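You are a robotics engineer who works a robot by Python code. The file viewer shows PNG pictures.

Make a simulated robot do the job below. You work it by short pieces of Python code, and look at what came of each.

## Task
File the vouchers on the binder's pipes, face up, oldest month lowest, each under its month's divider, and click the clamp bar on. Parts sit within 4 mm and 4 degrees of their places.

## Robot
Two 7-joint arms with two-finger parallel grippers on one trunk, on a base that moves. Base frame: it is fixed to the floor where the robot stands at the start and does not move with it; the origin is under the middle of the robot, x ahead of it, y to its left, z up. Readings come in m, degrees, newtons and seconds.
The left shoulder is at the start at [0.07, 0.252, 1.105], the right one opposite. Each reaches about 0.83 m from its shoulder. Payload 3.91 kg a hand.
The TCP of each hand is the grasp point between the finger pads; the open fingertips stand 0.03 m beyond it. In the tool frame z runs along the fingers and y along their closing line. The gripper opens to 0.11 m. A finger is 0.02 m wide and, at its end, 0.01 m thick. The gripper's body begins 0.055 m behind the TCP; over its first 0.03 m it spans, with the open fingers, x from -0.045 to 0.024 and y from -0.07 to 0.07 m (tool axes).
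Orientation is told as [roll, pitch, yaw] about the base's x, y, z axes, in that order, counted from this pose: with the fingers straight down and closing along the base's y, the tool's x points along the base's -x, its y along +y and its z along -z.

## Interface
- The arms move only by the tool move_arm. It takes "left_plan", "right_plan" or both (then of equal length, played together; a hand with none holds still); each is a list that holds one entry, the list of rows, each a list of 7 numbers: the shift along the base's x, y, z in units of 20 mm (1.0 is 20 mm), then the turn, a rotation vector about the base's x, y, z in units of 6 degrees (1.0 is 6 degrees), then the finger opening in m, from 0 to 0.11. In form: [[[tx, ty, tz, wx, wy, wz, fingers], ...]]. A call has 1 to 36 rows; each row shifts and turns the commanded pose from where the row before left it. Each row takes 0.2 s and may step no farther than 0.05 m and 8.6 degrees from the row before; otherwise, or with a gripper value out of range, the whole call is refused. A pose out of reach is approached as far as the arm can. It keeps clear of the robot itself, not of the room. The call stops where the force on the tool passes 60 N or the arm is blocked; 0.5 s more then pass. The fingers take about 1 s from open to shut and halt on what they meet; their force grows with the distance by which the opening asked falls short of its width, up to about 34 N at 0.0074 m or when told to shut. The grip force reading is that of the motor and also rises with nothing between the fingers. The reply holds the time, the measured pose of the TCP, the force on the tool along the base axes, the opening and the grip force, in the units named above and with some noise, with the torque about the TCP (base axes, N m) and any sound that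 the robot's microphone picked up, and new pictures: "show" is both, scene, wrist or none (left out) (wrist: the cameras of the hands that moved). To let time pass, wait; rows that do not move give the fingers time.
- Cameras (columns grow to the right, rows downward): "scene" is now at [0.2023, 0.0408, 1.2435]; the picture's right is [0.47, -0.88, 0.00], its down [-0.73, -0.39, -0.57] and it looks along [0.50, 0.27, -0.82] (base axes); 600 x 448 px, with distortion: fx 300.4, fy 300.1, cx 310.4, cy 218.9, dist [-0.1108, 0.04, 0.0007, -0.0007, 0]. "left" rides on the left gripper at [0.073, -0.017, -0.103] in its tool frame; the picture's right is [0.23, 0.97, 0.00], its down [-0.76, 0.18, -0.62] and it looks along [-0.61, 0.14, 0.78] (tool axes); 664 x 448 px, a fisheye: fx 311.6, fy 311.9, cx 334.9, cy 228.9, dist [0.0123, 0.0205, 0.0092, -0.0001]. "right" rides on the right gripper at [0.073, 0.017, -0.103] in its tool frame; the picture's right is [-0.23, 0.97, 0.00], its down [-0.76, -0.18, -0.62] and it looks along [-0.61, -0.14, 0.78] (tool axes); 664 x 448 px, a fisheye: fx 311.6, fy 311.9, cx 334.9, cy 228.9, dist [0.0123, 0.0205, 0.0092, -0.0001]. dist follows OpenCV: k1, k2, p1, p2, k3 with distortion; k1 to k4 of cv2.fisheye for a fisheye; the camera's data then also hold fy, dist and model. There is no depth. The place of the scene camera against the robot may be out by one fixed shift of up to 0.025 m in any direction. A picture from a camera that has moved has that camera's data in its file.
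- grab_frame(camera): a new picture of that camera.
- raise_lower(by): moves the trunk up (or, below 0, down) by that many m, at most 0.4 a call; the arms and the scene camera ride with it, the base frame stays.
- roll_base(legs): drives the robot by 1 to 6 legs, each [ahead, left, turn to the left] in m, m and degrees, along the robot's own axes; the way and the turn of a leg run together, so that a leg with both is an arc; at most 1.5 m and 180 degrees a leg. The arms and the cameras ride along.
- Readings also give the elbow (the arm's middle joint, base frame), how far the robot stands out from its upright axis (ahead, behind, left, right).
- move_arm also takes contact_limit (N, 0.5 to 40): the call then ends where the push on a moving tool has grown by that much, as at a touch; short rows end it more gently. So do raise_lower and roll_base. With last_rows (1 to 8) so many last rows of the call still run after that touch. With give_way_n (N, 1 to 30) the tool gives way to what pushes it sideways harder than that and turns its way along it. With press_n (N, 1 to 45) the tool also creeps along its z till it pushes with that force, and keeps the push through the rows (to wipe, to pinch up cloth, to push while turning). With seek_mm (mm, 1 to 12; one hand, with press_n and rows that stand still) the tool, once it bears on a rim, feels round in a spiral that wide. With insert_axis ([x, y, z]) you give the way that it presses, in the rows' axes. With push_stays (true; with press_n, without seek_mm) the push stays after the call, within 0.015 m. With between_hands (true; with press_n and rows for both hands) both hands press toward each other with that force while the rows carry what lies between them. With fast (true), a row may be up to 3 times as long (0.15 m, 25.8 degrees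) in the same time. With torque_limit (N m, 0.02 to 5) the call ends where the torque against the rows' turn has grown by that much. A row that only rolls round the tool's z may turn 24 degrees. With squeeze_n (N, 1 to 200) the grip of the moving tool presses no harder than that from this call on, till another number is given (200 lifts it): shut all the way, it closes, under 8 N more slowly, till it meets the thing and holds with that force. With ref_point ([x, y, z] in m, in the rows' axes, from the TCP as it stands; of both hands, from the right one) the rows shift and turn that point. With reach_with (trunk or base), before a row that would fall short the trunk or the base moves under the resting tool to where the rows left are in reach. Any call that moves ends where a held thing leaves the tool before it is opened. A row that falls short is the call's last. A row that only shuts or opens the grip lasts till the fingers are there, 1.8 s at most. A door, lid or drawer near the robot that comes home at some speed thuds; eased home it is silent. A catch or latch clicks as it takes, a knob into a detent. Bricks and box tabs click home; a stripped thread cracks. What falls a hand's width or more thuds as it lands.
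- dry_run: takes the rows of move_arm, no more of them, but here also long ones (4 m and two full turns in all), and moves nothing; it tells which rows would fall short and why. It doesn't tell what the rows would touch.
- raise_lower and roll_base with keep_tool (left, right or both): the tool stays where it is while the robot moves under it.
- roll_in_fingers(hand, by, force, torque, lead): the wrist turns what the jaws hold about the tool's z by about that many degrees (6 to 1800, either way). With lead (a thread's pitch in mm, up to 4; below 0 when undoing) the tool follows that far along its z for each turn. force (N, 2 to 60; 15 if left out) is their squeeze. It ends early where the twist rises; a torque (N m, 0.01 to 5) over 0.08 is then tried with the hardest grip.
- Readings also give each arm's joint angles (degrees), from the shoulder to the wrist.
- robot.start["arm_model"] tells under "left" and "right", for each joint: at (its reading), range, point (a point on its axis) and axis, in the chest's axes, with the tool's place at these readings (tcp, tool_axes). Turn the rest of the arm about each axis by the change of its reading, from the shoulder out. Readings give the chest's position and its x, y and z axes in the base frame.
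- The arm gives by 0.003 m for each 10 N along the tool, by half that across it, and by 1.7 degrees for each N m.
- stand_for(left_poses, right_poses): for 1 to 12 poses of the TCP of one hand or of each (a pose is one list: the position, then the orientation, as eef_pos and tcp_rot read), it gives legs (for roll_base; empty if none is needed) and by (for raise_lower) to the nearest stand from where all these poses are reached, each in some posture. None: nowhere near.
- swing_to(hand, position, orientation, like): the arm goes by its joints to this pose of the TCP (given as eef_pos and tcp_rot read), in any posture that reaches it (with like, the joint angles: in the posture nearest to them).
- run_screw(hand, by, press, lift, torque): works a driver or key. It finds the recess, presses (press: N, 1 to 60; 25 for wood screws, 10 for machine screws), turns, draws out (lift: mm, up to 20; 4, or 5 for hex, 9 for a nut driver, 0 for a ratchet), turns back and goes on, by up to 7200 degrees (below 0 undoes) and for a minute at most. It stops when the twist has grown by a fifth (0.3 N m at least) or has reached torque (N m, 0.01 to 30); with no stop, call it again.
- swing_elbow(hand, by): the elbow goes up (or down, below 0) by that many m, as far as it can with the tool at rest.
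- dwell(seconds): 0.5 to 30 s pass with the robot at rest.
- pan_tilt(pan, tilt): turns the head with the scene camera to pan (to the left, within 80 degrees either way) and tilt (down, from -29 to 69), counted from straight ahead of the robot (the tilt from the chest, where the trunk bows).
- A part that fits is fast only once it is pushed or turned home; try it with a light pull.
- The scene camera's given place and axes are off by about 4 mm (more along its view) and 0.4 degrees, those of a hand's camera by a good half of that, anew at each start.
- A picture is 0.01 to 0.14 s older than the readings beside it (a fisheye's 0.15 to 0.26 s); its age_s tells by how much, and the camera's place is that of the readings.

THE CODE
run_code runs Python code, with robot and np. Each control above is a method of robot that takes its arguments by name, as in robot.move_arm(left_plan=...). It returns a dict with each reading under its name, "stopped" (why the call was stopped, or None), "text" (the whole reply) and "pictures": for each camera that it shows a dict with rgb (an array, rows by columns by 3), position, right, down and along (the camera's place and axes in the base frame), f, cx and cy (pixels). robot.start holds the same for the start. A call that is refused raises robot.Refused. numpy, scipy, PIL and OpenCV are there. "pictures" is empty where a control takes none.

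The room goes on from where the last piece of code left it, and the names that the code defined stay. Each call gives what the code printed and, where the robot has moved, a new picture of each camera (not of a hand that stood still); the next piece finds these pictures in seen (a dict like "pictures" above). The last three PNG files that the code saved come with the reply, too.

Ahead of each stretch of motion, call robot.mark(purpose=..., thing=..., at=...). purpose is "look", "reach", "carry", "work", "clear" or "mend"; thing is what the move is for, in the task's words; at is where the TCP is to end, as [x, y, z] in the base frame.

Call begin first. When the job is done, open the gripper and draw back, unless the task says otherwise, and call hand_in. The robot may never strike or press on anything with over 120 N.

Request:
begin()

```text
The code runs in /workdir/runs/start0.
t: 0.0
left_eef_pos: [0.3077, 0.453, 1.1023]
left_tcp_rot: [0.1, -0.2, 0.0]
left_contact_force: [0.1, -0.2, -0.8]
left_ft_torque: [-0.03, 0.02, 0.0]
left_grip_width: 0.1099
left_grip_force: 0.0
left_joint angles: [58.7, 122.1, -12.5, 122.1, 124.1, -91.2, 20.8]
left_elbow: [0.0138, 0.538, 1.2691]
right_eef_pos: [0.3355, -0.3199, 1.1339]
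right_tcp_rot: [0.0, 0.0, 0.0]
right_contact_force: [0.1, 0.2, 0.6]
right_ft_torque: [0.05, -0.01, 0.0]
right_grip_width: 0.11
right_grip_force: 0.1
right_joint angles: [26.3, 122.6, 32.3, 124.6, 132.2, -91.5, 45.7]
right_elbow: [0.1049, -0.5227, 1.2964]
trunk travel left (down, up): [-0.37, 0.145]
robot x, y, heading: [0.001, -0.0011, -0.1]
stands out: [0.4, 0.301, 0.615, 0.604]
chest position: [0.0516, -0.0012, 1.1146]
chest axes: [[0.8714, 0.0, -0.4905], [0.0, 1.0, 0.0], [0.4905, 0.0, 0.8714]]
head pan, tilt: [28.1, 55.3]
at 0 s; pictures: scene, right, left
```

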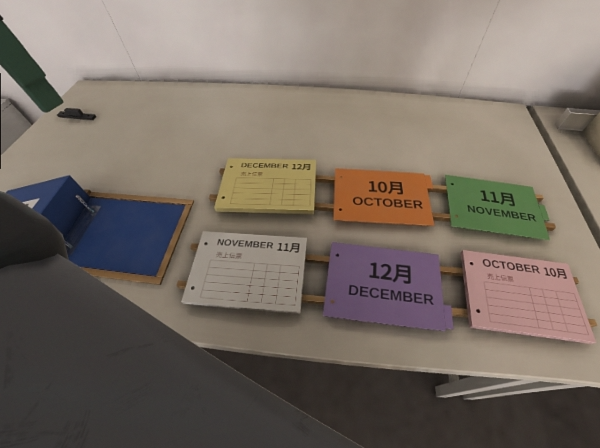

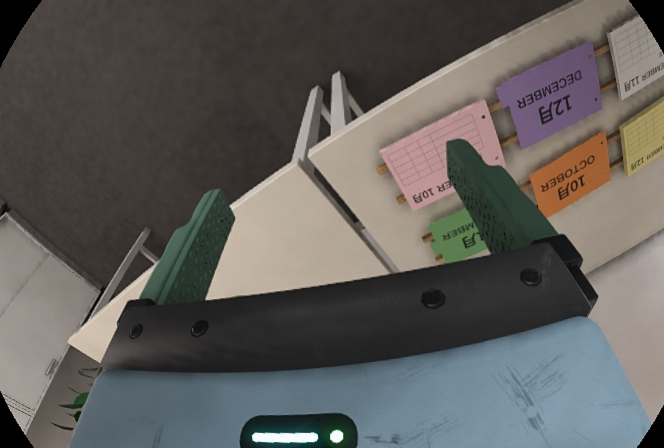

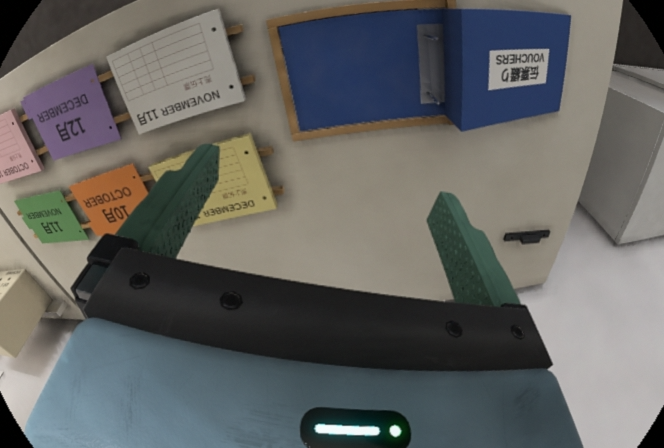

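```python
import cv2, pprint
from PIL import Image
s=robot.start
print({k:v for k,v in s.items() if k not in('pictures','text')})
for k,p in s['pictures'].items():
    print(k,{a:b for a,b in p.items() if a!='rgb'})
def save(p,name,box=None,z=2):
    im=p['rgb'] if isinstance(p,dict) else p
    if box: im=im[box[1]:box[3],box[0]:box[2]]
    im=cv2.resize(np.ascontiguousarray(im),None,fx=z,fy=z,interpolation=cv2.INTER_CUBIC)
    Image.fromarray(im).save(name)
save(s['pictures']['scene'],'a.png',z=2.5)
save(s['pictures']['left'],'b.png',z=2.3)
```

```text
{'stopped': None, 't': 0.0, 'left_eef_pos': [0.3077, 0.453, 1.1023], 'left_tcp_rot': [0.1, -0.2, 0.0], 'left_contact_force': [0.1, -0.2, -0.8], 'left_ft_torque': [-0.03, 0.02, 0.0], 'left_grip_width': 0.1099, 'left_grip_force': 0.0, 'left_joint angles': [58.7, 122.1, -12.5, 122.1, 124.1, -91.2, 20.8], 'left_elbow': [0.0138, 0.538, 1.2691], 'right_eef_pos': [0.3355, -0.3199, 1.1339], 'right_tcp_rot': [0.0, 0.0, 0.0], 'right_contact_force': [0.1, 0.2, 0.6], 'right_ft_torque': [0.05, -0.01, 0.0], 'right_grip_width': 0.11, 'right_grip_force': 0.1, 'right_joint angles': [26.3, 122.6, 32.3, 124.6, 132.2, -91.5, 45.7], 'right_elbow': [0.1049, -0.5227, 1.2964], 'trunk travel left (down, up)': [-0.37, 0.145], 'robot x, y, heading': [0.001, -0.0011, -0.1], 'stands out': [0.4, 0.301, 0.615, 0.604], 'chest position': [0.0516, -0.0012, 1.1146], 'chest axes': [[0.8714, 0.0, -0.4905], [0.0, 1.0, 0.0], [0.4905, 0.0, 0.8714]], 'head pan, tilt': [28.1, 55.3], 'arm_model': {'left': {'at': [58.71, 122.1, -12.53, 122.14, 124.09, -91.24, 20.78], 'range': [[-66.0, 170.0], [-23.0, 147.0], [-147.0, 147.0], [2.0, 144.0], [-164.0, 164.0], [-115.0, 115.0], [-172.0, 172.0]], 'point': [[0.02, 0.182, 0.0], [0.02, 0.252, 0.0], [-0.0253, 0.3366, 0.0276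], [-0.1112, 0.5374, 0.114], [-0.0332, 0.526, 0.1799], [0.1348, 0.4523, 0.2799], [0.1618, 0.4523, 0.232]], 'axis': [[0.0, -1.0, 0.0], [0.5193, 0.0, 0.8546], [0.4542, -0.8471, -0.276], [0.594, 0.5188, -0.6148], [-0.8039, 0.353, -0.4788], [-0.307, -0.9356, -0.1744], [-0.4919, -0.0009, 0.8706]], 'slides': [False, False, False, False, False, False, False], 'tcp': [0.2282, 0.4525, 0.1145], 'tool_axes': [[-0.8706, -0.0018, -0.4919], [-0.002, 1.0, -0.0001], [0.4919, 0.0009, -0.8706]]}, 'right': {'at': [26.29, 122.58, 32.29, 124.62, 132.24, -91.54, 45.73], 'range': [[-66.0, 170.0], [-23.0, 147.0], [-147.0, 147.0], [2.0, 144.0], [-164.0, 164.0], [-115.0, 115.0], [-172.0, 172.0]], 'point': [[0.02, -0.182, 0.0], [0.02, -0.252, 0.0], [-0.0038, -0.3361, 0.0482], [-0.0426, -0.5238, 0.184], [0.0195, -0.4694, 0.2452], [0.1438, -0.3199, 0.3216], [0.1708, -0.3199, 0.2737]], 'axis': [[0.0, -1.0, 0.0], [-0.8965, 0.0, -0.443], [-0.2385, -0.8427, 0.4827], [-0.7945, 0.4552, 0.402], [0.5951, 0.7154, 0.3661], [0.6237, -0.6984, 0.3511], [0.4906, 0.0001, -0.8714]], 'slides': [False, False, False, False, False, False, False], 'tcp': [0.2371, -0.3199, 0.1561], 'tool_axes': [[-0.8714, 0.0005, -0.4906], [0.0004, 1.0, 0.0003], [0.4906, 0.0001, -0.8714]]}}}
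scene {'position': array([0.2023, 0.0408, 1.2435]), 'right': array([ 0.4702, -0.8825,  0.    ]), 'down': array([-0.7259, -0.3868, -0.5688]), 'along': array([ 0.502 ,  0.2675, -0.8225]), 'f': 300.4, 'cx': 310.4, 'cy': 218.9, 'fy': 300.1, 'dist': array([-0.1108,  0.04  ,  0.0007, -0.0007,  0.    ]), 'model': 'radial', 'age_s': 0.047}
right {'position': array([ 0.263, -0.303,  1.237]), 'right': array([2.281e-01, 9.736e-01, 6.000e-04]), 'down': array([ 0.7616, -0.1788,  0.6228]), 'along': array([ 0.6064, -0.1416, -0.7824]), 'f': 311.6, 'cx': 334.9, 'cy': 228.9, 'fy': 311.9, 'dist': array([ 0.0123,  0.0205,  0.0092, -0.0001]), 'model': 'fisheye', 'age_s': 0.216}
left {'position': array([0.2352, 0.4342, 1.2066]), 'right': array([-0.2275,  0.9738,  0.0013]), 'down': array([0.7604, 0.1768, 0.6249]), 'along': array([ 0.6083,  0.1432, -0.7806]), 'f': 311.6, 'cx': 334.9, 'cy': 228.9, 'fy': 311.9, 'dist': array([ 0.0123,  0.0205,  0.0092, -0.0001]), 'model': 'fisheye', 'age_s': 0.169}
at 0 s; pictures: a.png, b.png
```

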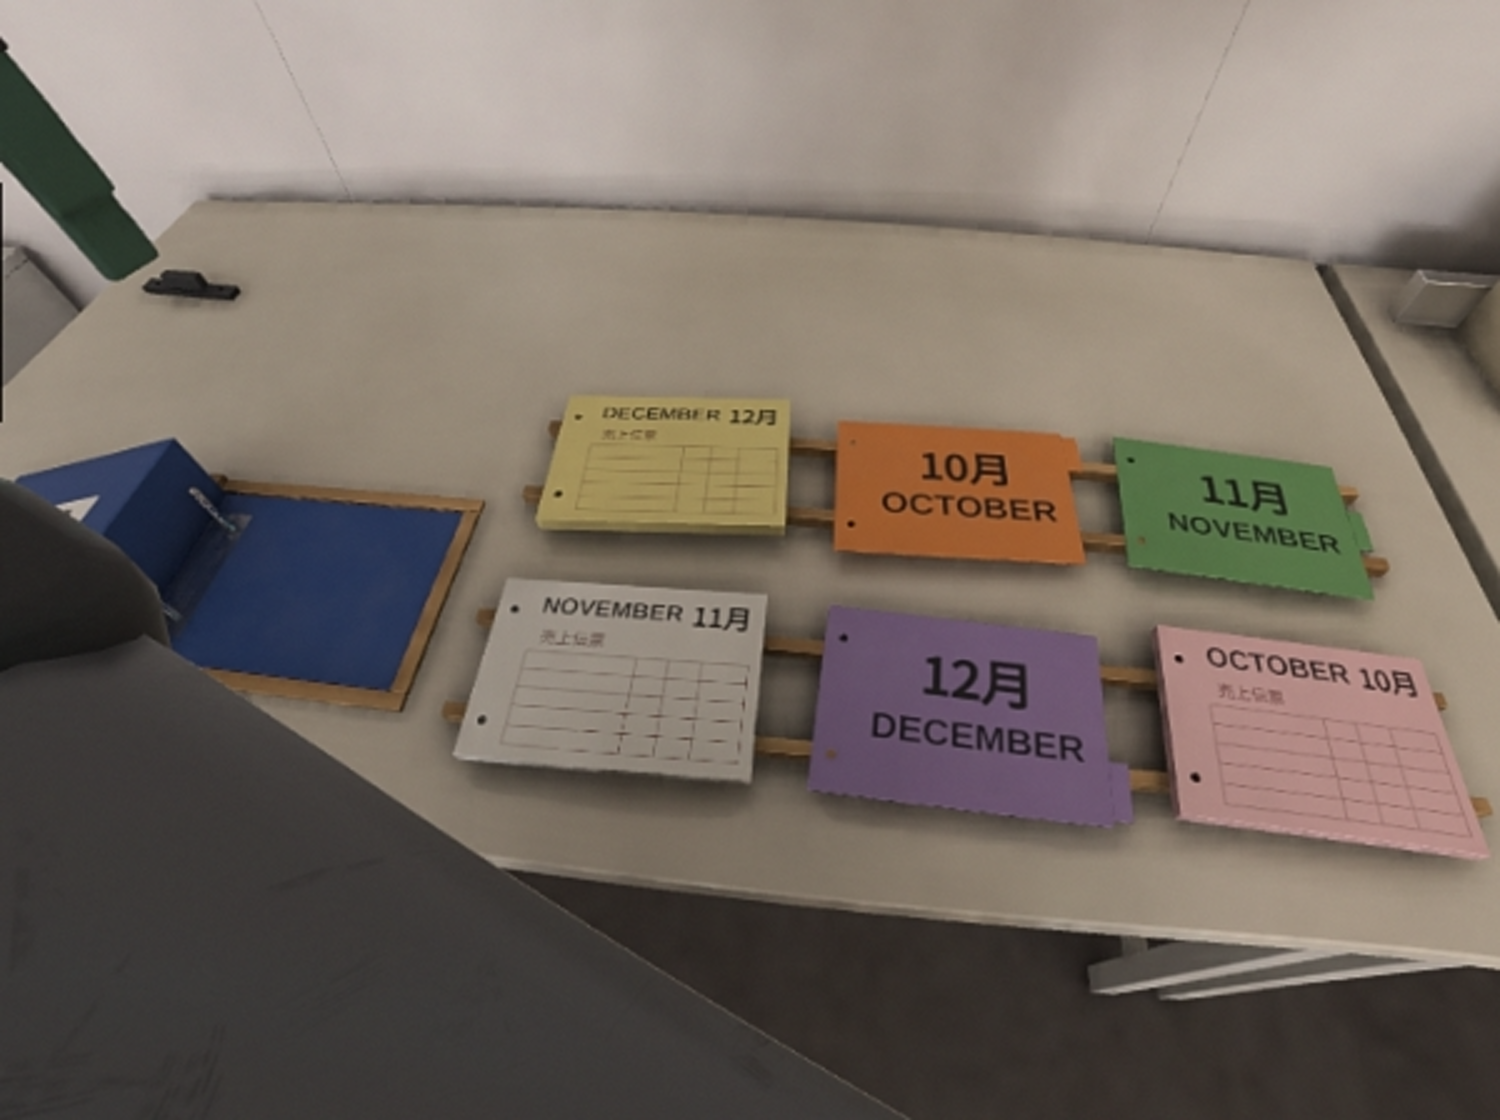

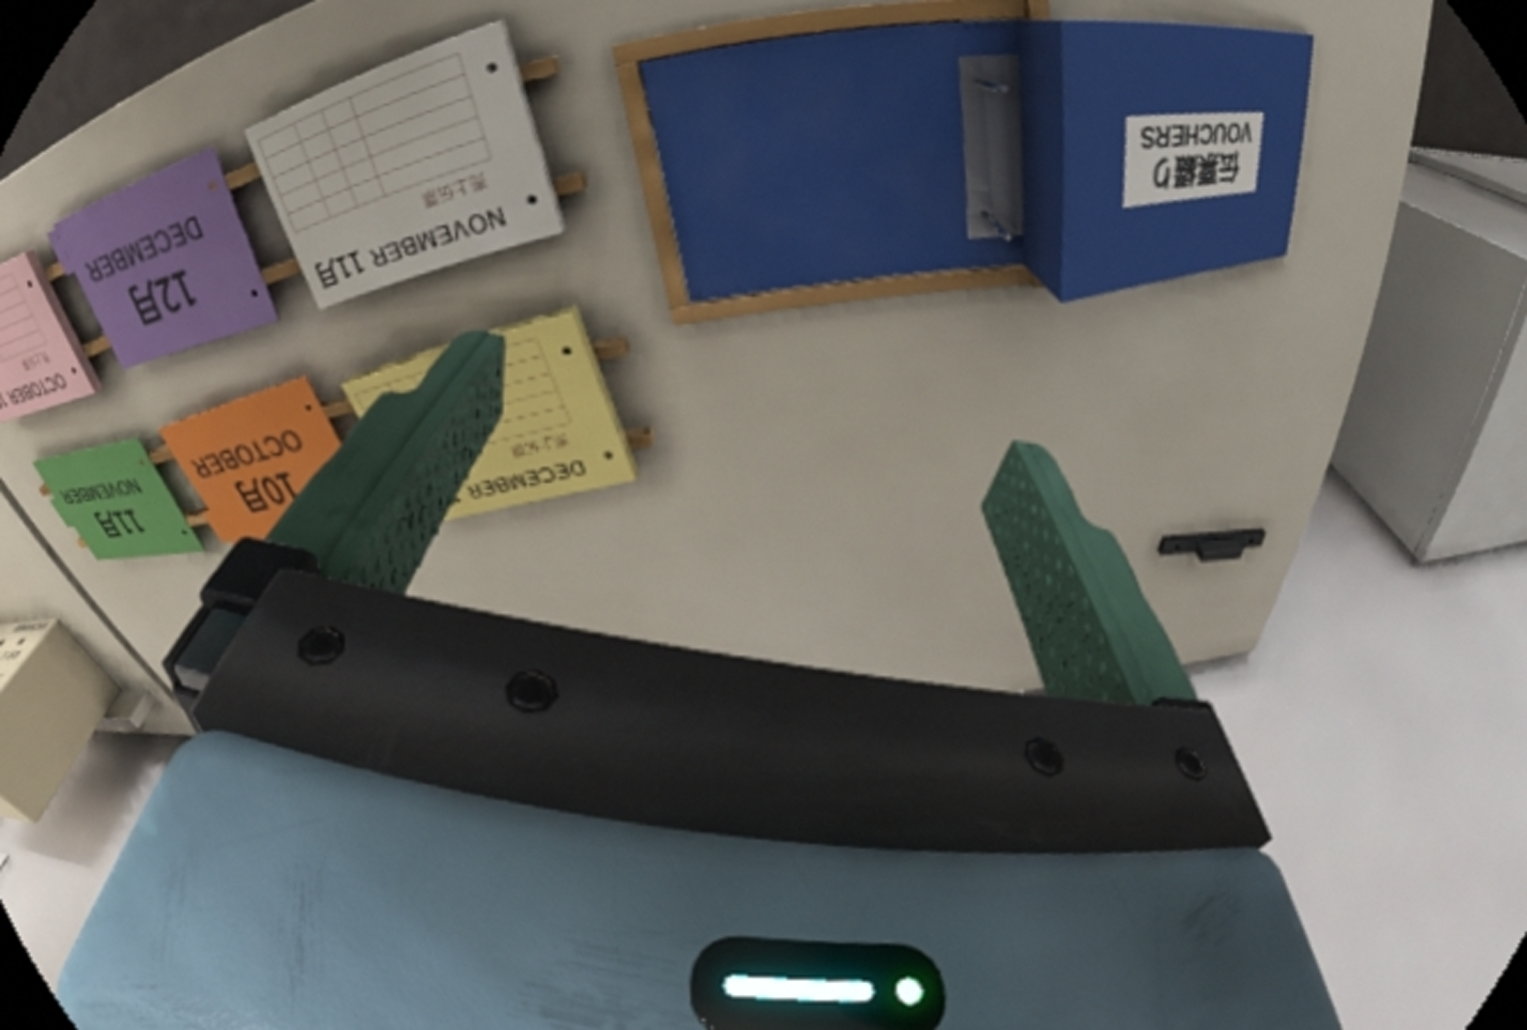

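```python
from scipy.spatial.transform import Rotation as Rot
from scipy.optimize import least_squares
def K(p): return np.array([[p['f'],0,p['cx']],[0,p['fy'],p['cy']],[0,0,1.]])
def Rc(p):
    R=np.array([p['right'],p['down'],p['along']]).T
    u,_,v=np.linalg.svd(R); return u@v
def ray(p,uv):
    uv=np.array(uv,float).reshape(-1,1,2)
    if p['model']=='fisheye':
        x=(uv[:,0,0]-p['cx'])/p['f']; y=(uv[:,0,1]-p['cy'])/p['fy']
        td=np.hypot(x,y); t=td.copy(); k=p['dist']
        for _ in range(20):
            t=t-(t*(1+k[0]*t**2+k[1]*t**4+k[2]*t**6+k[3]*t**8)-td)/(1+3*k[0]*t**2+5*k[1]*t**4+7*k[2]*t**6+9*k[3]*t**8)
        sc=np.sin(t)/np.maximum(td,1e-9)
        d=np.c_[x*sc,y*sc,np.cos(t)]
    else:
        n=cv2.undistortPointsIter(uv,K(p),np.array(p['dist']),None,None,(3,100,1e-9)).reshape(-1,2)
        d=np.c_[n,np.ones(len(n))]
    d=d@Rc(p).T
    return d/np.linalg.norm(d,axis=1,keepdims=True)
def proj(p,X):
    X=np.array(X,float).reshape(-1,3); c=(X-p['position'])@Rc(p)
    k=p['dist']
    if p['model']=='fisheye':
        r=np.hypot(c[:,0],c[:,1]); t=np.arctan2(r,c[:,2])
        td=t*(1+k[0]*t**2+k[1]*t**4+k[2]*t**6+k[3]*t**8)/np.maximum(r,1e-12)
        return np.c_[p['cx']+p['f']*c[:,0]*td,p['cy']+p['fy']*c[:,1]*td]
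    x=c[:,0]/c[:,2]; y=c[:,1]/c[:,2]; r2=x*x+y*y
    g=1+k[0]*r2+k[1]*r2**2+k[4]*r2**3
    xd=x*g+2*k[2]*x*y+k[3]*(r2+2*x*x); yd=y*g+k[2]*(r2+2*y*y)+2*k[3]*x*y
    return np.c_[p['cx']+p['f']*xd,p['cy']+p['fy']*yd]
def onz(p,uv,z):
    d=ray(p,uv); o=np.array(p['position']); return o+d*((z-o[2])/d[:,2])[:,None]
def tri(obs):
    A=np.zeros((3,3));b=np.zeros(3);L=[]
    for p,uv in obs:
        d=ray(p,uv)[0];M=np.eye(3)-np.outer(d,d);A+=M;b+=M@p['position'];L.append((M,p['position']))
    X=np.linalg.solve(A,b); return X,[round(float(np.linalg.norm(M@(X-o)))*1000,2) for M,o in L]
def grab(cam,n=6):
    ps=[robot.grab_frame(camera=cam)['pictures'][cam] for i in range(n)]
    p=dict(ps[-1]); p['rgb']=np.mean([q['rgb'].astype(float) for q in ps],0).round().astype(np.uint8)
    for k in('position','right','down','along'): p[k]=np.mean([q[k] for q in ps],0)
    return p
r=robot.grab_frame(camera='left'); print(r['text']); print(r.keys())
S0=grab('scene');L0=grab('left');R0=grab('right')
print(L0['position'],S0['position'])
save(L0,'a.png',(390,0,590,150),7)
save(S0,'b.png',(0,160,200,300),7)
a=cv2.resize(L0['rgb'][215:260,495:565],None,fx=12,fy=12,interpolation=cv2.INTER_CUBIC)
b=cv2.resize(S0['rgb'][90:135,45:115],None,fx=12,fy=12,interpolation=cv2.INTER_CUBIC)
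Image.fromarray(np.vstack([a,b])).save('c.png')
```

```text
taken
dict_keys(['stopped', 'text', 'taken', 'pictures'])
[0.2352 0.4342 1.2066] [0.2023 0.0408 1.2435]
at 0 s; pictures: a.png, b.png, c.png
```

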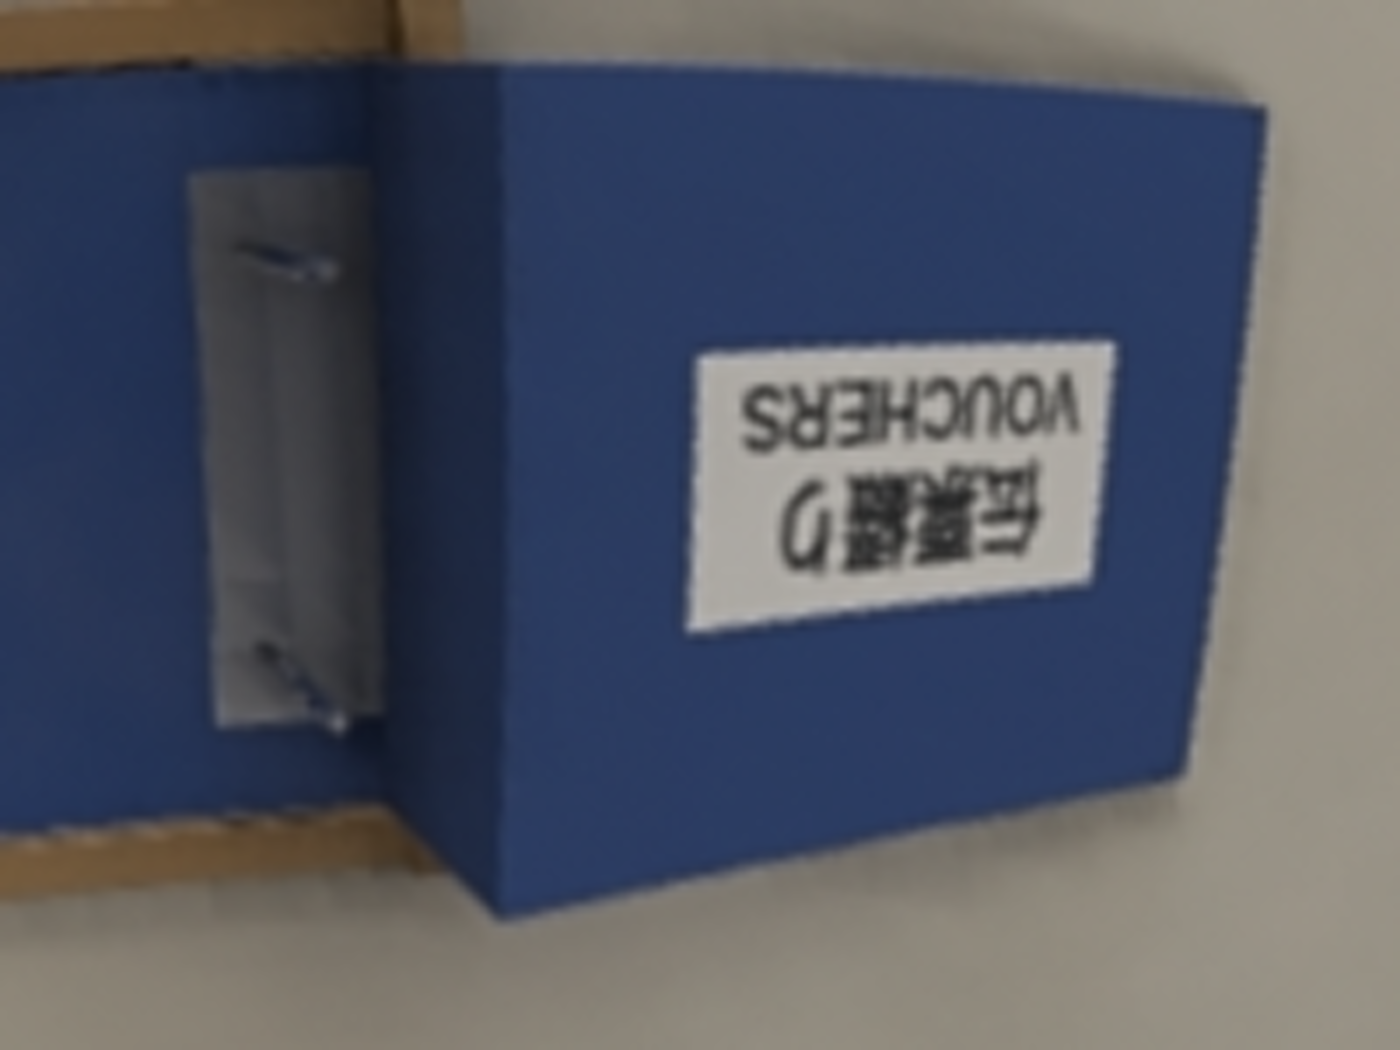

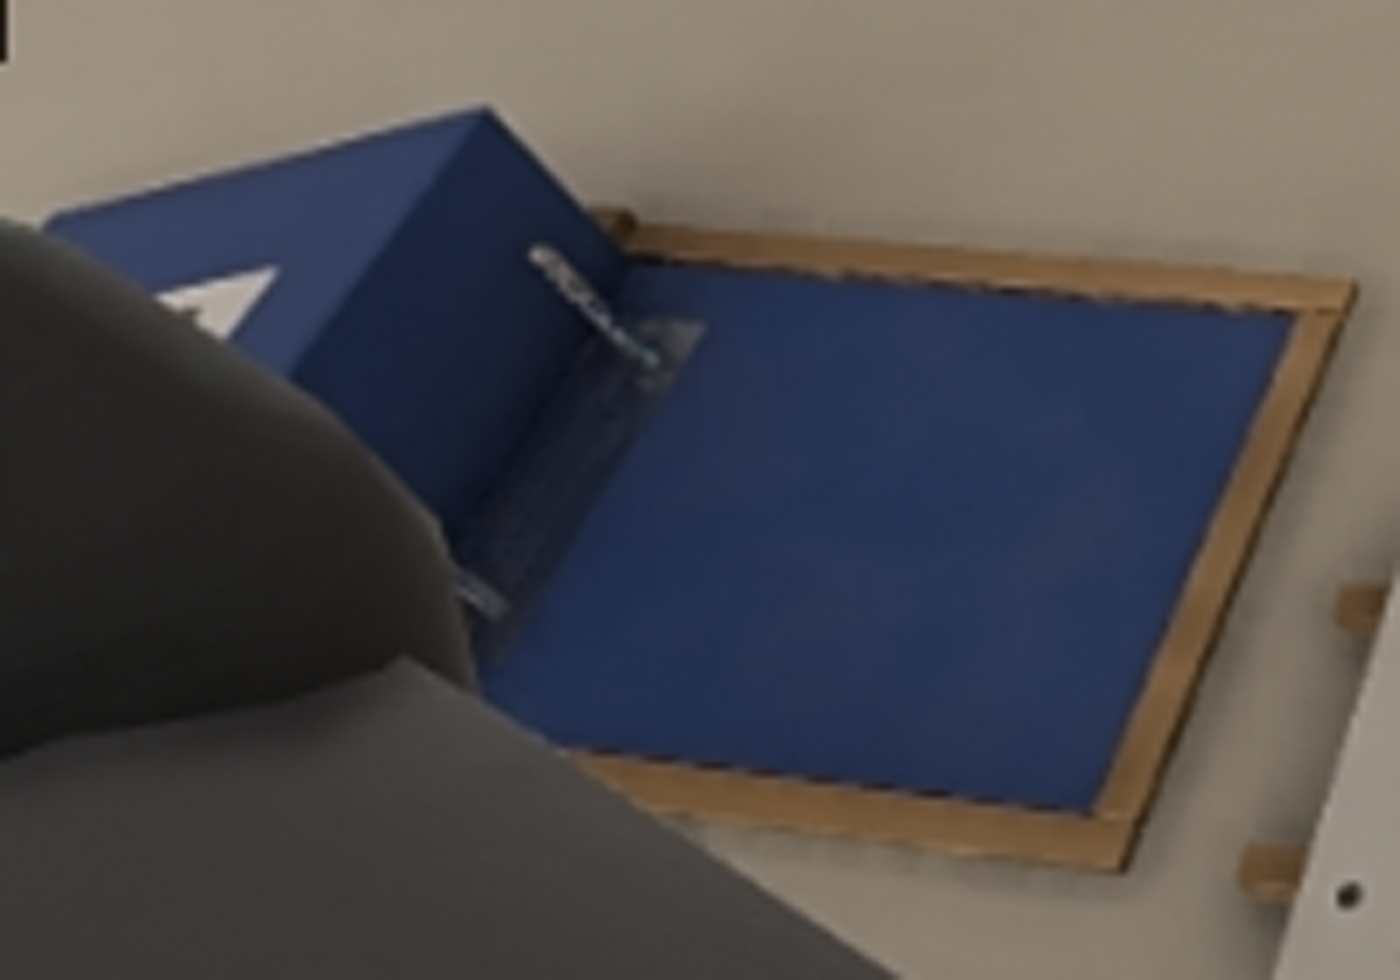

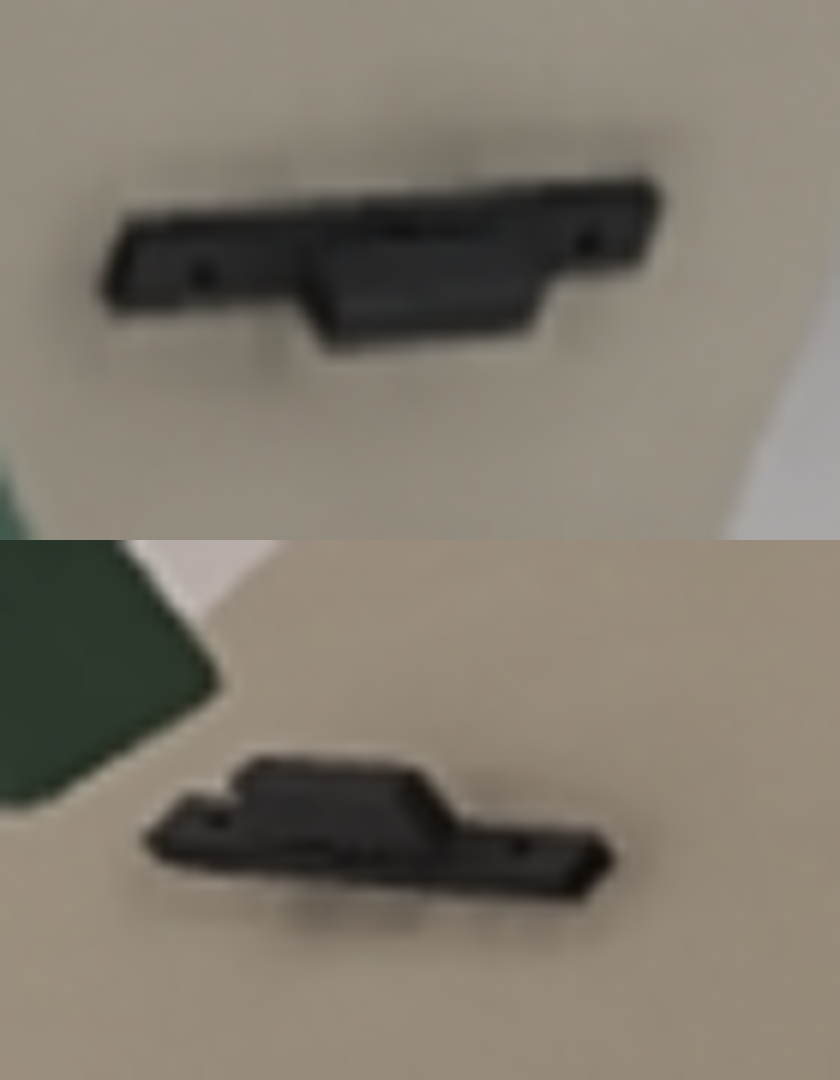

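```python
def blob(p,uv,r=4,show=False):
    im=p['rgb'].astype(float); u,v=int(round(uv[0])),int(round(uv[1]))
    for it in range(2):
        w=im[v-r:v+r+1,u-r:u+r+1]
        bg=np.median(np.r_[w[0],w[-1],w[:,0],w[:,-1]],0)
        d=np.linalg.norm(w-bg,axis=2)*((w-bg).sum(2)<15)
        yy,xx=np.mgrid[-r:r+1,-r:r+1]
        d[np.hypot(xx,yy)>r-0.5]=0
        d=np.clip(d-0.3*d.max(),0,None)
        c=np.array([u+(d*xx).sum()/d.sum(),v+(d*yy).sum()/d.sum()]); u,v=int(round(c[0])),int(round(c[1]))
    return c
def unz(uv,z,o=(0,0)): return (np.array(uv,float)+.5)/z-.5+np.array(o)
H={'yel_f':((578,417),(608,455)),'yel_n':((558,493),(567,351)),'wh_f':((515,608),(532,200)),'wh_n':((481,720),(492,67)),
'or_n':((851,524),(308,408)),'pu_f':((843,637),(254,293)),'gr_f':((1131,460),(184,532)),'pk_f':((1179,659),(73,371)),'pk_n':((1196,778),(30,284))}
OB={}
for k,(a,b) in H.items():
    a=blob(S0,unz(a,2.5));b=blob(L0,unz(b,2.3),3);OB[k]=(a,b)
    X,e=tri([(S0,a),(L0,b)]);print(k,X.round(4),e,proj(R0,X).round(1))
for k,a,b in [('tip_f',unz((538,252),7,(0,160)),unz((341,727),7,(390,0))),('base_f',unz((655,362),7,(0,160)),unz((265,652),7,(390,0))),('base_n',unz((498,610),7,(0,160)),unz((245,248),7,(390,0))),
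 ('spine_top_f',unz((487,105),7,(0,160)),unz((503,920),7,(390,0))),('frame_fr',unz((1355,282),7,(0,160)),unz((673,323),2.3)),('frame_nr',unz((1122,872),7,(0,160)),unz((613,46),2.3)),
 ('bar_h1',unz((520,846-540),12,(45,90)),unz((203,275),12,(495,215))),('bar_h2',unz((217,821-540),12,(45,90)),unz((588,242),12,(495,215))),('bar_top',unz((415,768-540),12,(45,90)),unz((330,350),12,(495,215)))]:
    OB[k]=(a,b);X,e=tri([(S0,a),(L0,b)]);print(k,X.round(4),e)
save(R0,'a.png',(350,0,664,280),4.5)
save(S0,'b.png',(170,140,400,340),6)
save(S0,'c.png',(370,150,600,360),6)
```

```text
yel_f [0.5085 0.3868 0.8079] [1.37, 1.37] [[684.1 131.1]]
yel_n [0.4374 0.3522 0.8064] [1.57, 1.57] [[683.4  98.9]]
wh_f [0.3455 0.3204 0.8009] [2.44, 2.44] [[682.5  50.8]]
wh_n [0.2718 0.2881 0.7994] [2.88, 2.88] [[678.2   7.8]]
or_n [0.5233 0.149  0.7932] [0.68, 0.68] [[600.  144.4]]
pu_f [0.4353 0.1131 0.792 ] [1.17, 1.17] [[593.2 100.7]]
gr_f [ 0.6878 -0.0261  0.7945] [0.8, 0.8] [[515.4 228.1]]
pk_f [ 0.5201 -0.0953  0.8006] [0.07, 0.07] [[491.8 160.7]]
pk_n [ 0.4443 -0.1228  0.7986] [0.7, 0.7] [[476.2 119.7]]
tip_f [0.298  0.5812 0.8362] [4.04, 4.04]
base_f [0.2986 0.5812 0.7843] [2.94, 2.94]
base_n [0.2233 0.5519 0.7836] [3.75, 3.75]
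spine_top_f [0.3196 0.6163 0.8542] [2.98, 2.98]
frame_fr [0.4145 0.4142 0.7875] [1.72, 1.72]
frame_nr [0.2526 0.3505 0.7814] [3.3, 3.3]
bar_h1 [0.4924 0.8393 0.802 ] [1.96, 1.96]
bar_h2 [0.4682 0.9115 0.8023] [2.55, 2.55]
bar_top [0.4901 0.8567 0.818 ] [2.25, 2.25]
at 0 s; pictures: a.png, b.png, c.png
```

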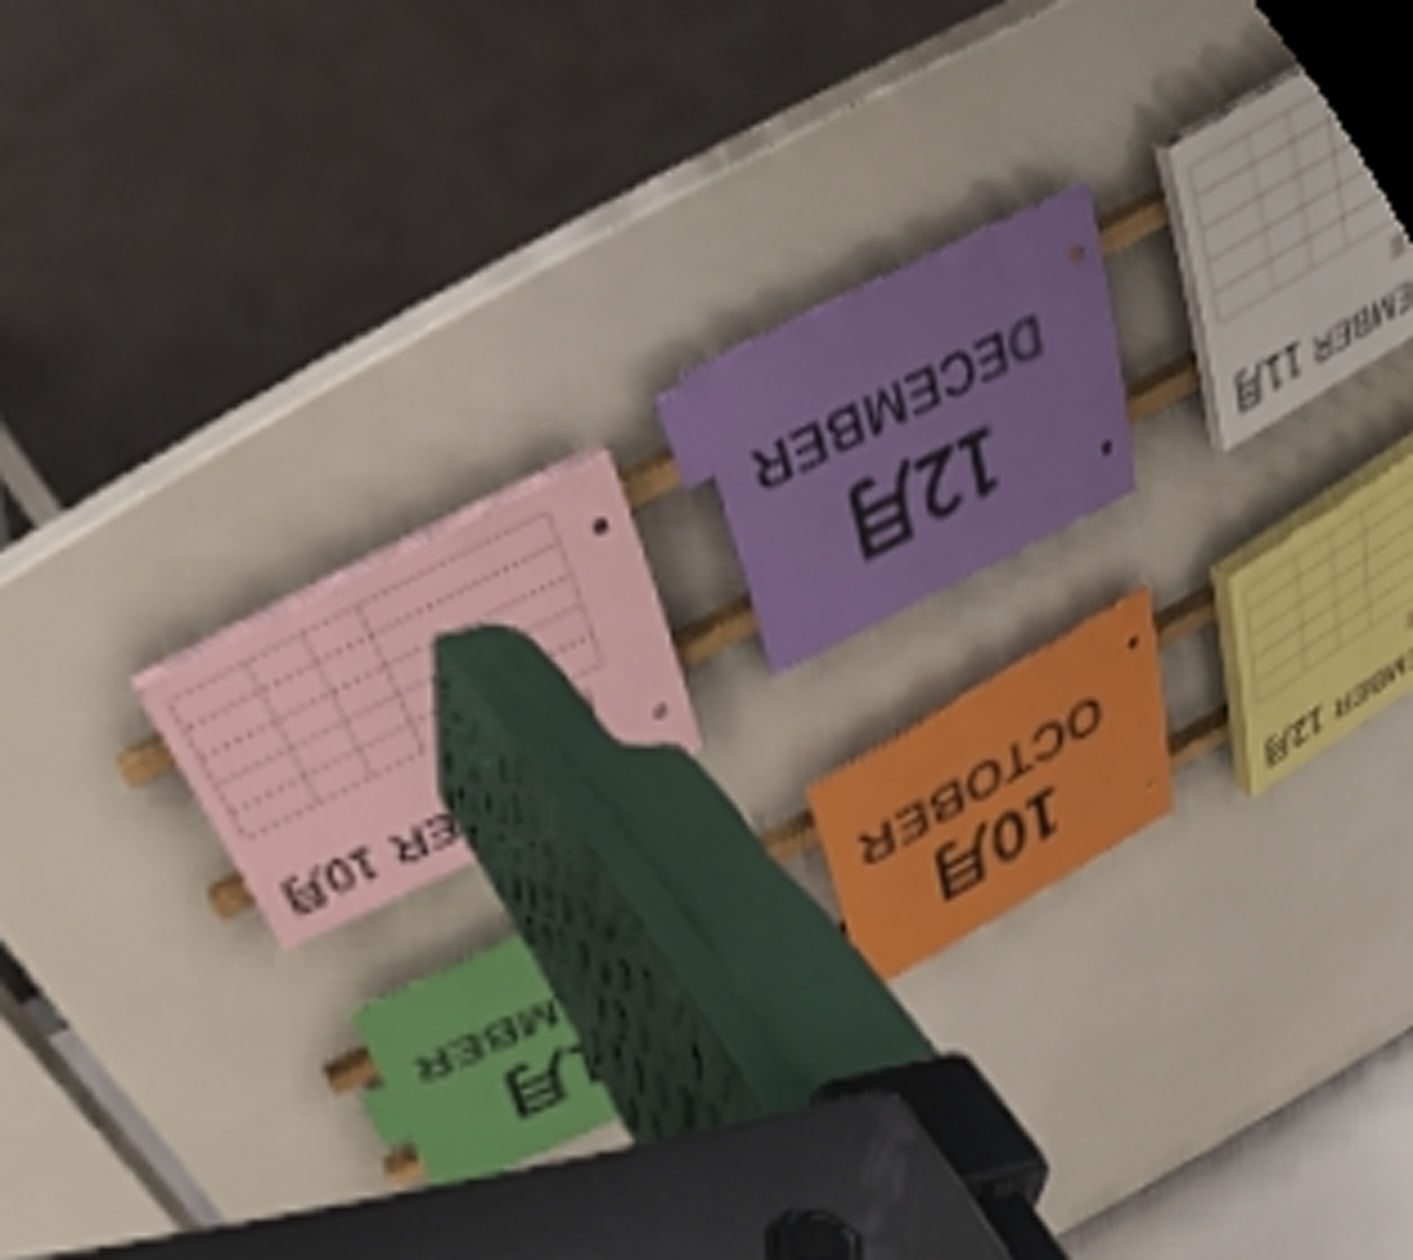

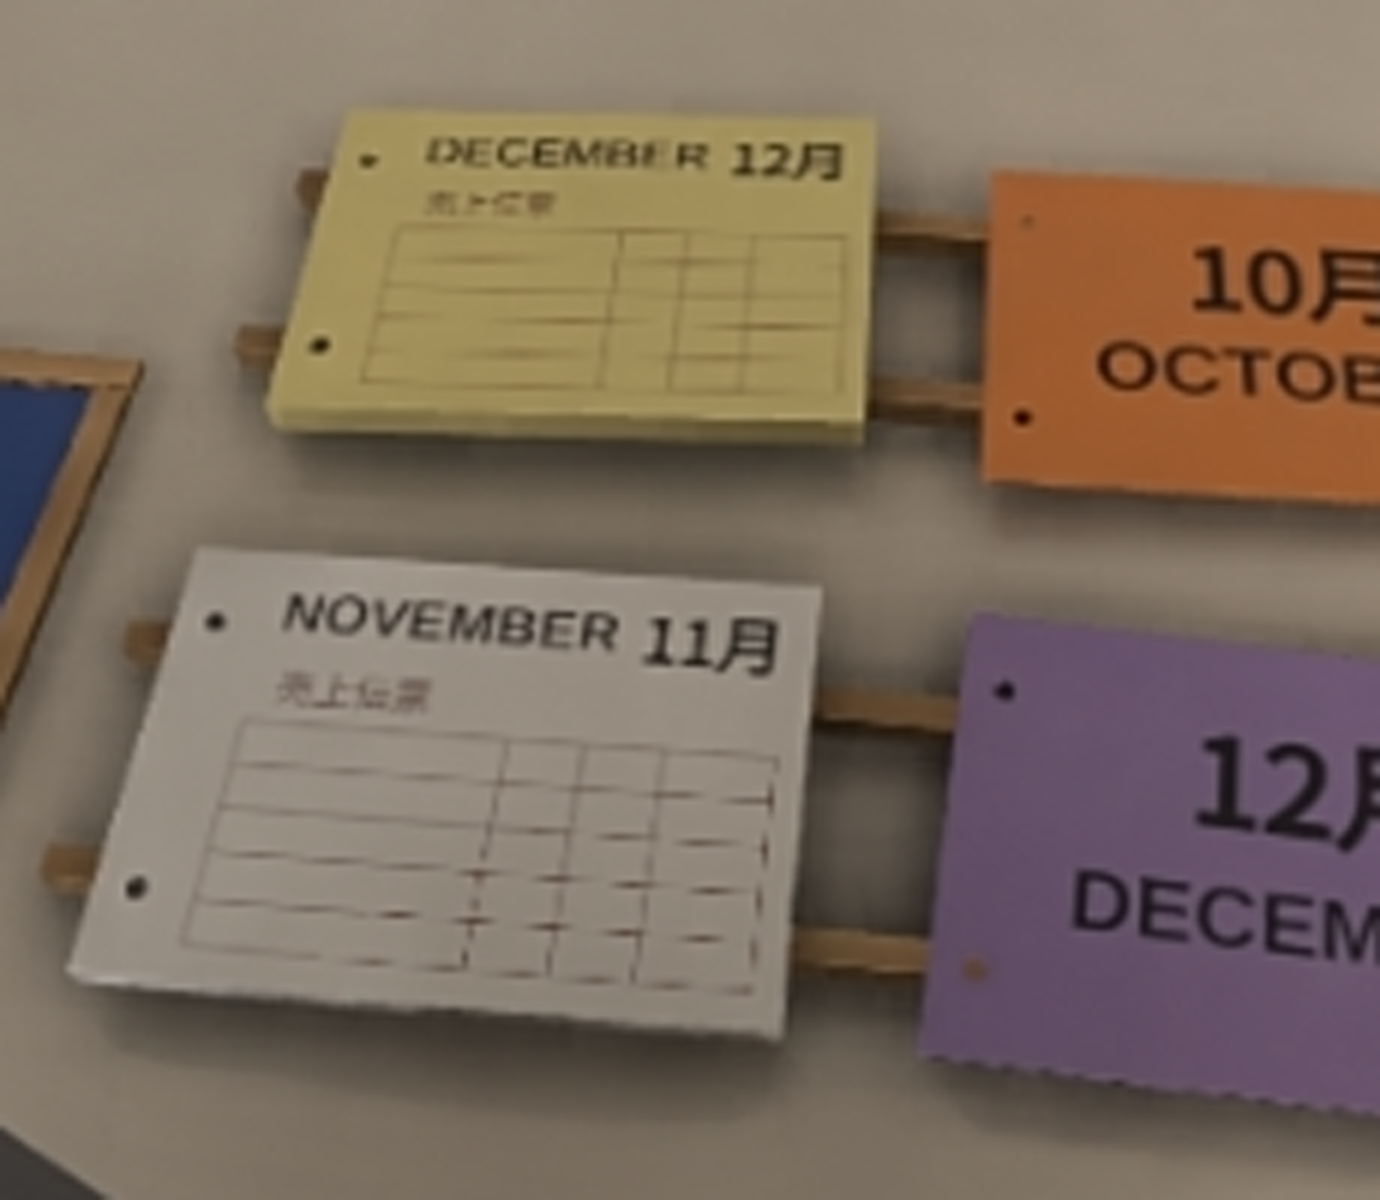

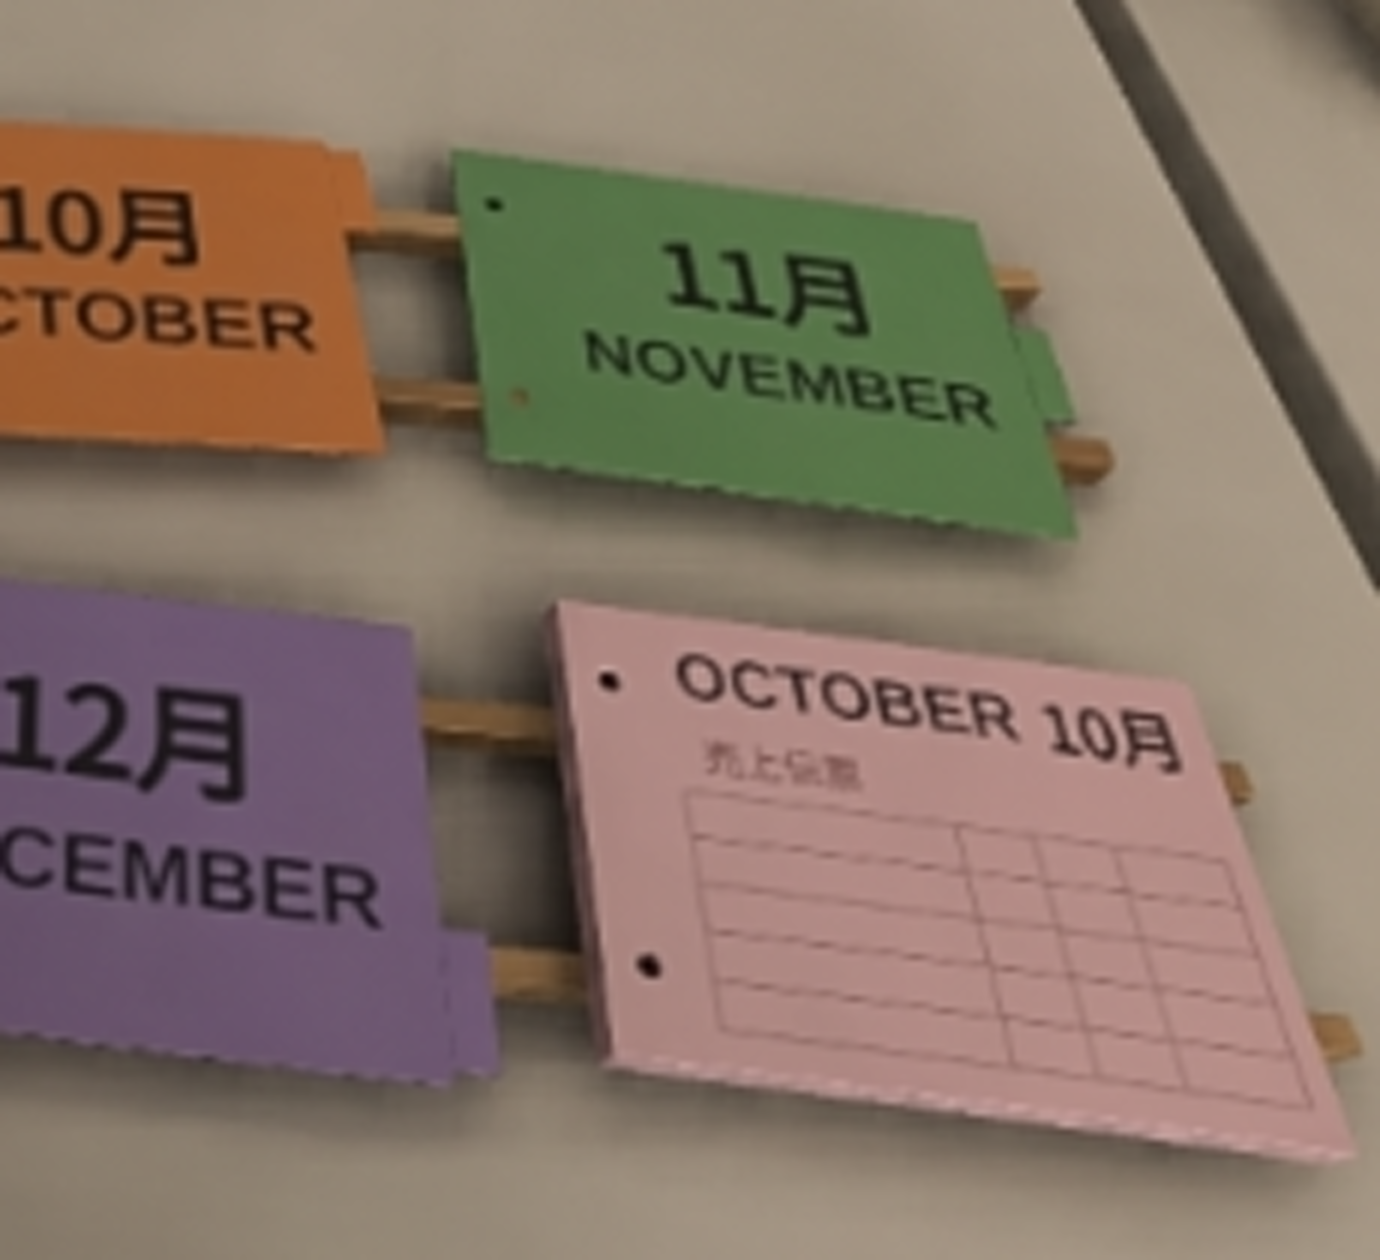

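```python
obs={}
for k,(a,b) in OB.items(): obs[k]={'S':a,'L':b}
def R_(uv): return unz(uv,4.5,(350,0))
def Sb(uv): return unz(uv,6,(170,140))
def Sc(uv): return unz(uv,6,(370,150))
def L_(uv): return unz(uv,2.3)
for k,uv in {'pk_n':(600,526),'pk_f':(660,711),'pu_f':(1107,447),'or_n':(1133,642)}.items(): obs[k]['R']=blob(R0,R_(uv),3)
obs['pu_n']={'S':Sb((974,970)),'L':L_((213,185)),'R':R_((1077,253))}
obs['or_f']={'S':Sb((1027,221)),'R':R_((1151,783))}
obs['pu_fl']={'S':Sb((972,612)),'L':L_((277,320)),'R':R_((1136,489))}
obs['pu_fr']={'S':Sc((412,628)),'L':L_((125,367)),'R':R_((776,674))}
obs['pu_nl']={'S':Sb((920,1054)),'L':L_((216,149)),'R':R_((1088,183))}
obs['or_nl']={'S':Sb((983,479)),'L':L_((306,377)),'R':R_((1147,587))}
obs['or_nr']={'S':Sc((385,453)),'L':L_((160,424)),'R':R_((806,788))}
obs['wh_fr']={'S':Sb((824,588)),'L':L_((324,307)),'R':R_((1226,450))}
obs['yel_fr']={'S':Sb((877,120)),'R':R_((1255,797))}
obs['pk_fr']={'S':Sc((1189,682)),'R':R_((285,950))}
obs['gr_nr']={'S':Sc((1077,540)),'L':L_((35,462)),'R':R_((352,1015))}
cams={'S':S0,'L':L0,'R':R0}
def adj(p,d):
    q=dict(p);R=Rot.from_rotvec(d[3:]).as_matrix()@Rc(p)
    q['position']=p['position']+d[:3];q['right'],q['down'],q['along']=R.T;return q
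names=list(obs)
X0=np.array([tri([(cams[c],uv) for c,uv in obs[k].items()])[0] for k in names])
def res(x):
    D={c:x[6*i:6*i+6] for i,c in enumerate('SLR')};X=dict(zip(names,x[18:].reshape(-1,3)));r=[]
    C={c:adj(cams[c],D[c]) for c in D}
    for k in names:
        for c,uv in obs[k].items(): r+=list((proj(C[c],X[k])[0]-uv)/(0.25 if k[-2:] in('_f','_n') and k[:2] in('ye','wh','or','pu','gr','pk') else 0.6))
    r+=list(D['S'][:3]/.012)+list(D['S'][3:]/.007)
    for c in 'LR': r+=list(D[c][:3]/.002)+list(D[c][3:]/.004)
    zs=np.array([X[k][2] for k in names if k[:2] in('or','pu','gr')]); r+=list((zs-zs.mean())/.0004)
    for a in('yel','wh','pk','pu','or','base'):
        r.append((X[a+'_f'][2]-X[a+'_n'][2])/.0003); r.append((np.linalg.norm(X[a+'_f']-X[a+'_n'])-.08)/.0003)
    return np.array(r)
o=least_squares(res,np.r_[np.zeros(18),X0.ravel()],loss='soft_l1')
print(o.cost,o.x[:18].reshape(3,6).round(4))
XX=dict(zip(names,o.x[18:].reshape(-1,3)))
for k in names: print(k,XX[k].round(4))
S0a,L0a,R0a=[adj(cams[c],o.x[6*i:6*i+6]) for i,c in enumerate('SLR')]
def top(p,z,c,ang,w,h,res=0.001):
    # image up = direction ang
    a=np.radians(ang);f=np.array([np.cos(a),np.sin(a),0]);l=np.array([-np.sin(a),np.cos(a),0])
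    W,Hh=int(round(w/res)),int(round(h/res));jj,ii=np.meshgrid(np.arange(W),np.arange(Hh))
    P=np.array([c[0],c[1],z])+((Hh/2-ii)*res)[...,None]*f+((W/2-jj)*res)[...,None]*l
    uv=proj(p,P.reshape(-1,3)).reshape(Hh,W,2).astype(np.float32)
    return cv2.remap(p['rgb'],uv[...,0],uv[...,1],cv2.INTER_CUBIC)
Image.fromarray(top(S0a,XX['pu_f'][2],(0.43,0.33),22,1.5,0.7)).save('a.png')
for nm,pts,z in [('pu',[Sb((972,612)),Sc((412,628)),Sc((452,1083)),Sb((920,1054))],XX['pu_f'][2]),('wh',[Sb((198,547)),Sb((824,588)),Sb((783,1028)),Sb((68,970))],XX['wh_f'][2]),('pk',[Sc((556,600)),Sc((1189,682)),Sc((1355,1152)),Sc((612,1052))],XX['pk_f'][2])]:
    P=onz(S0a,pts,z);print(nm,P.round(4),np.linalg.norm(P-np.roll(P,1,0),axis=1))
```

```text
18.573153702362088 [[ 0.0074  0.0051 -0.0044 -0.0001  0.0084 -0.0047]
 [-0.0006  0.0003  0.0002  0.0004  0.0029  0.0004]
 [ 0.0004 -0.0004 -0.0001 -0.0007 -0.0027 -0.0005]]
yel_f [0.51   0.387  0.8047]
yel_n [0.4381 0.3522 0.8048]
wh_f [0.3461 0.3208 0.8013]
wh_n [0.2728 0.289  0.8013]
or_n [0.521  0.1506 0.7943]
pu_f [0.4335 0.1155 0.7944]
gr_f [ 0.6831 -0.0223  0.7945]
pk_f [ 0.5158 -0.0888  0.804 ]
pk_n [ 0.4401 -0.1143  0.804 ]
tip_f [0.3006 0.5831 0.8327]
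base_f [0.2999 0.5817 0.7831]
base_n [0.2254 0.5525 0.7831]
spine_top_f [0.3227 0.6198 0.8487]
frame_fr [0.4156 0.4145 0.7852]
frame_nr [0.2538 0.3511 0.7831]
bar_h1 [0.5025 0.8558 0.7867]
bar_h2 [0.4792 0.9338 0.7849]
bar_top [0.5012 0.8756 0.8019]
pu_n [0.358  0.0891 0.7944]
or_f [0.5944 0.1826 0.7944]
pu_fl [0.4519 0.1343 0.7945]
pu_fr [ 0.5123 -0.0353  0.7944]
pu_nl [0.3331 0.0922 0.7942]
or_nl [0.4954 0.1519 0.7943]
or_nr [ 0.5667 -0.0138  0.7943]
wh_fr [0.4361 0.1764 0.7989]
yel_fr [0.602  0.2422 0.8081]
pk_fr [ 0.5918 -0.2415  0.805 ]
gr_nr [ 0.6385 -0.2147  0.7943]
pu [[ 0.452   0.1347  0.7944]
 [ 0.5129 -0.0364  0.7944]
 [ 0.3935 -0.0788  0.7944]
 [ 0.3323  0.0914  0.7944]] [0.12730989 0.1816542  0.12672177 0.18088105]
wh [[0.3633 0.3411 0.8013]
 [0.4359 0.1737 0.8013]
 [0.3205 0.1233 0.8013]
 [0.247  0.2901 0.8013]] [0.12702477 0.18246664 0.12587733 0.18228848]
pk [[ 0.5341 -0.0696  0.804 ]
 [ 0.5928 -0.2422  0.804 ]
 [ 0.4726 -0.2824  0.804 ]
 [ 0.4145 -0.1103  0.804 ]] [0.12638263 0.18223075 0.12673695 0.18169691]
at 0 s; pictures: a.png
```

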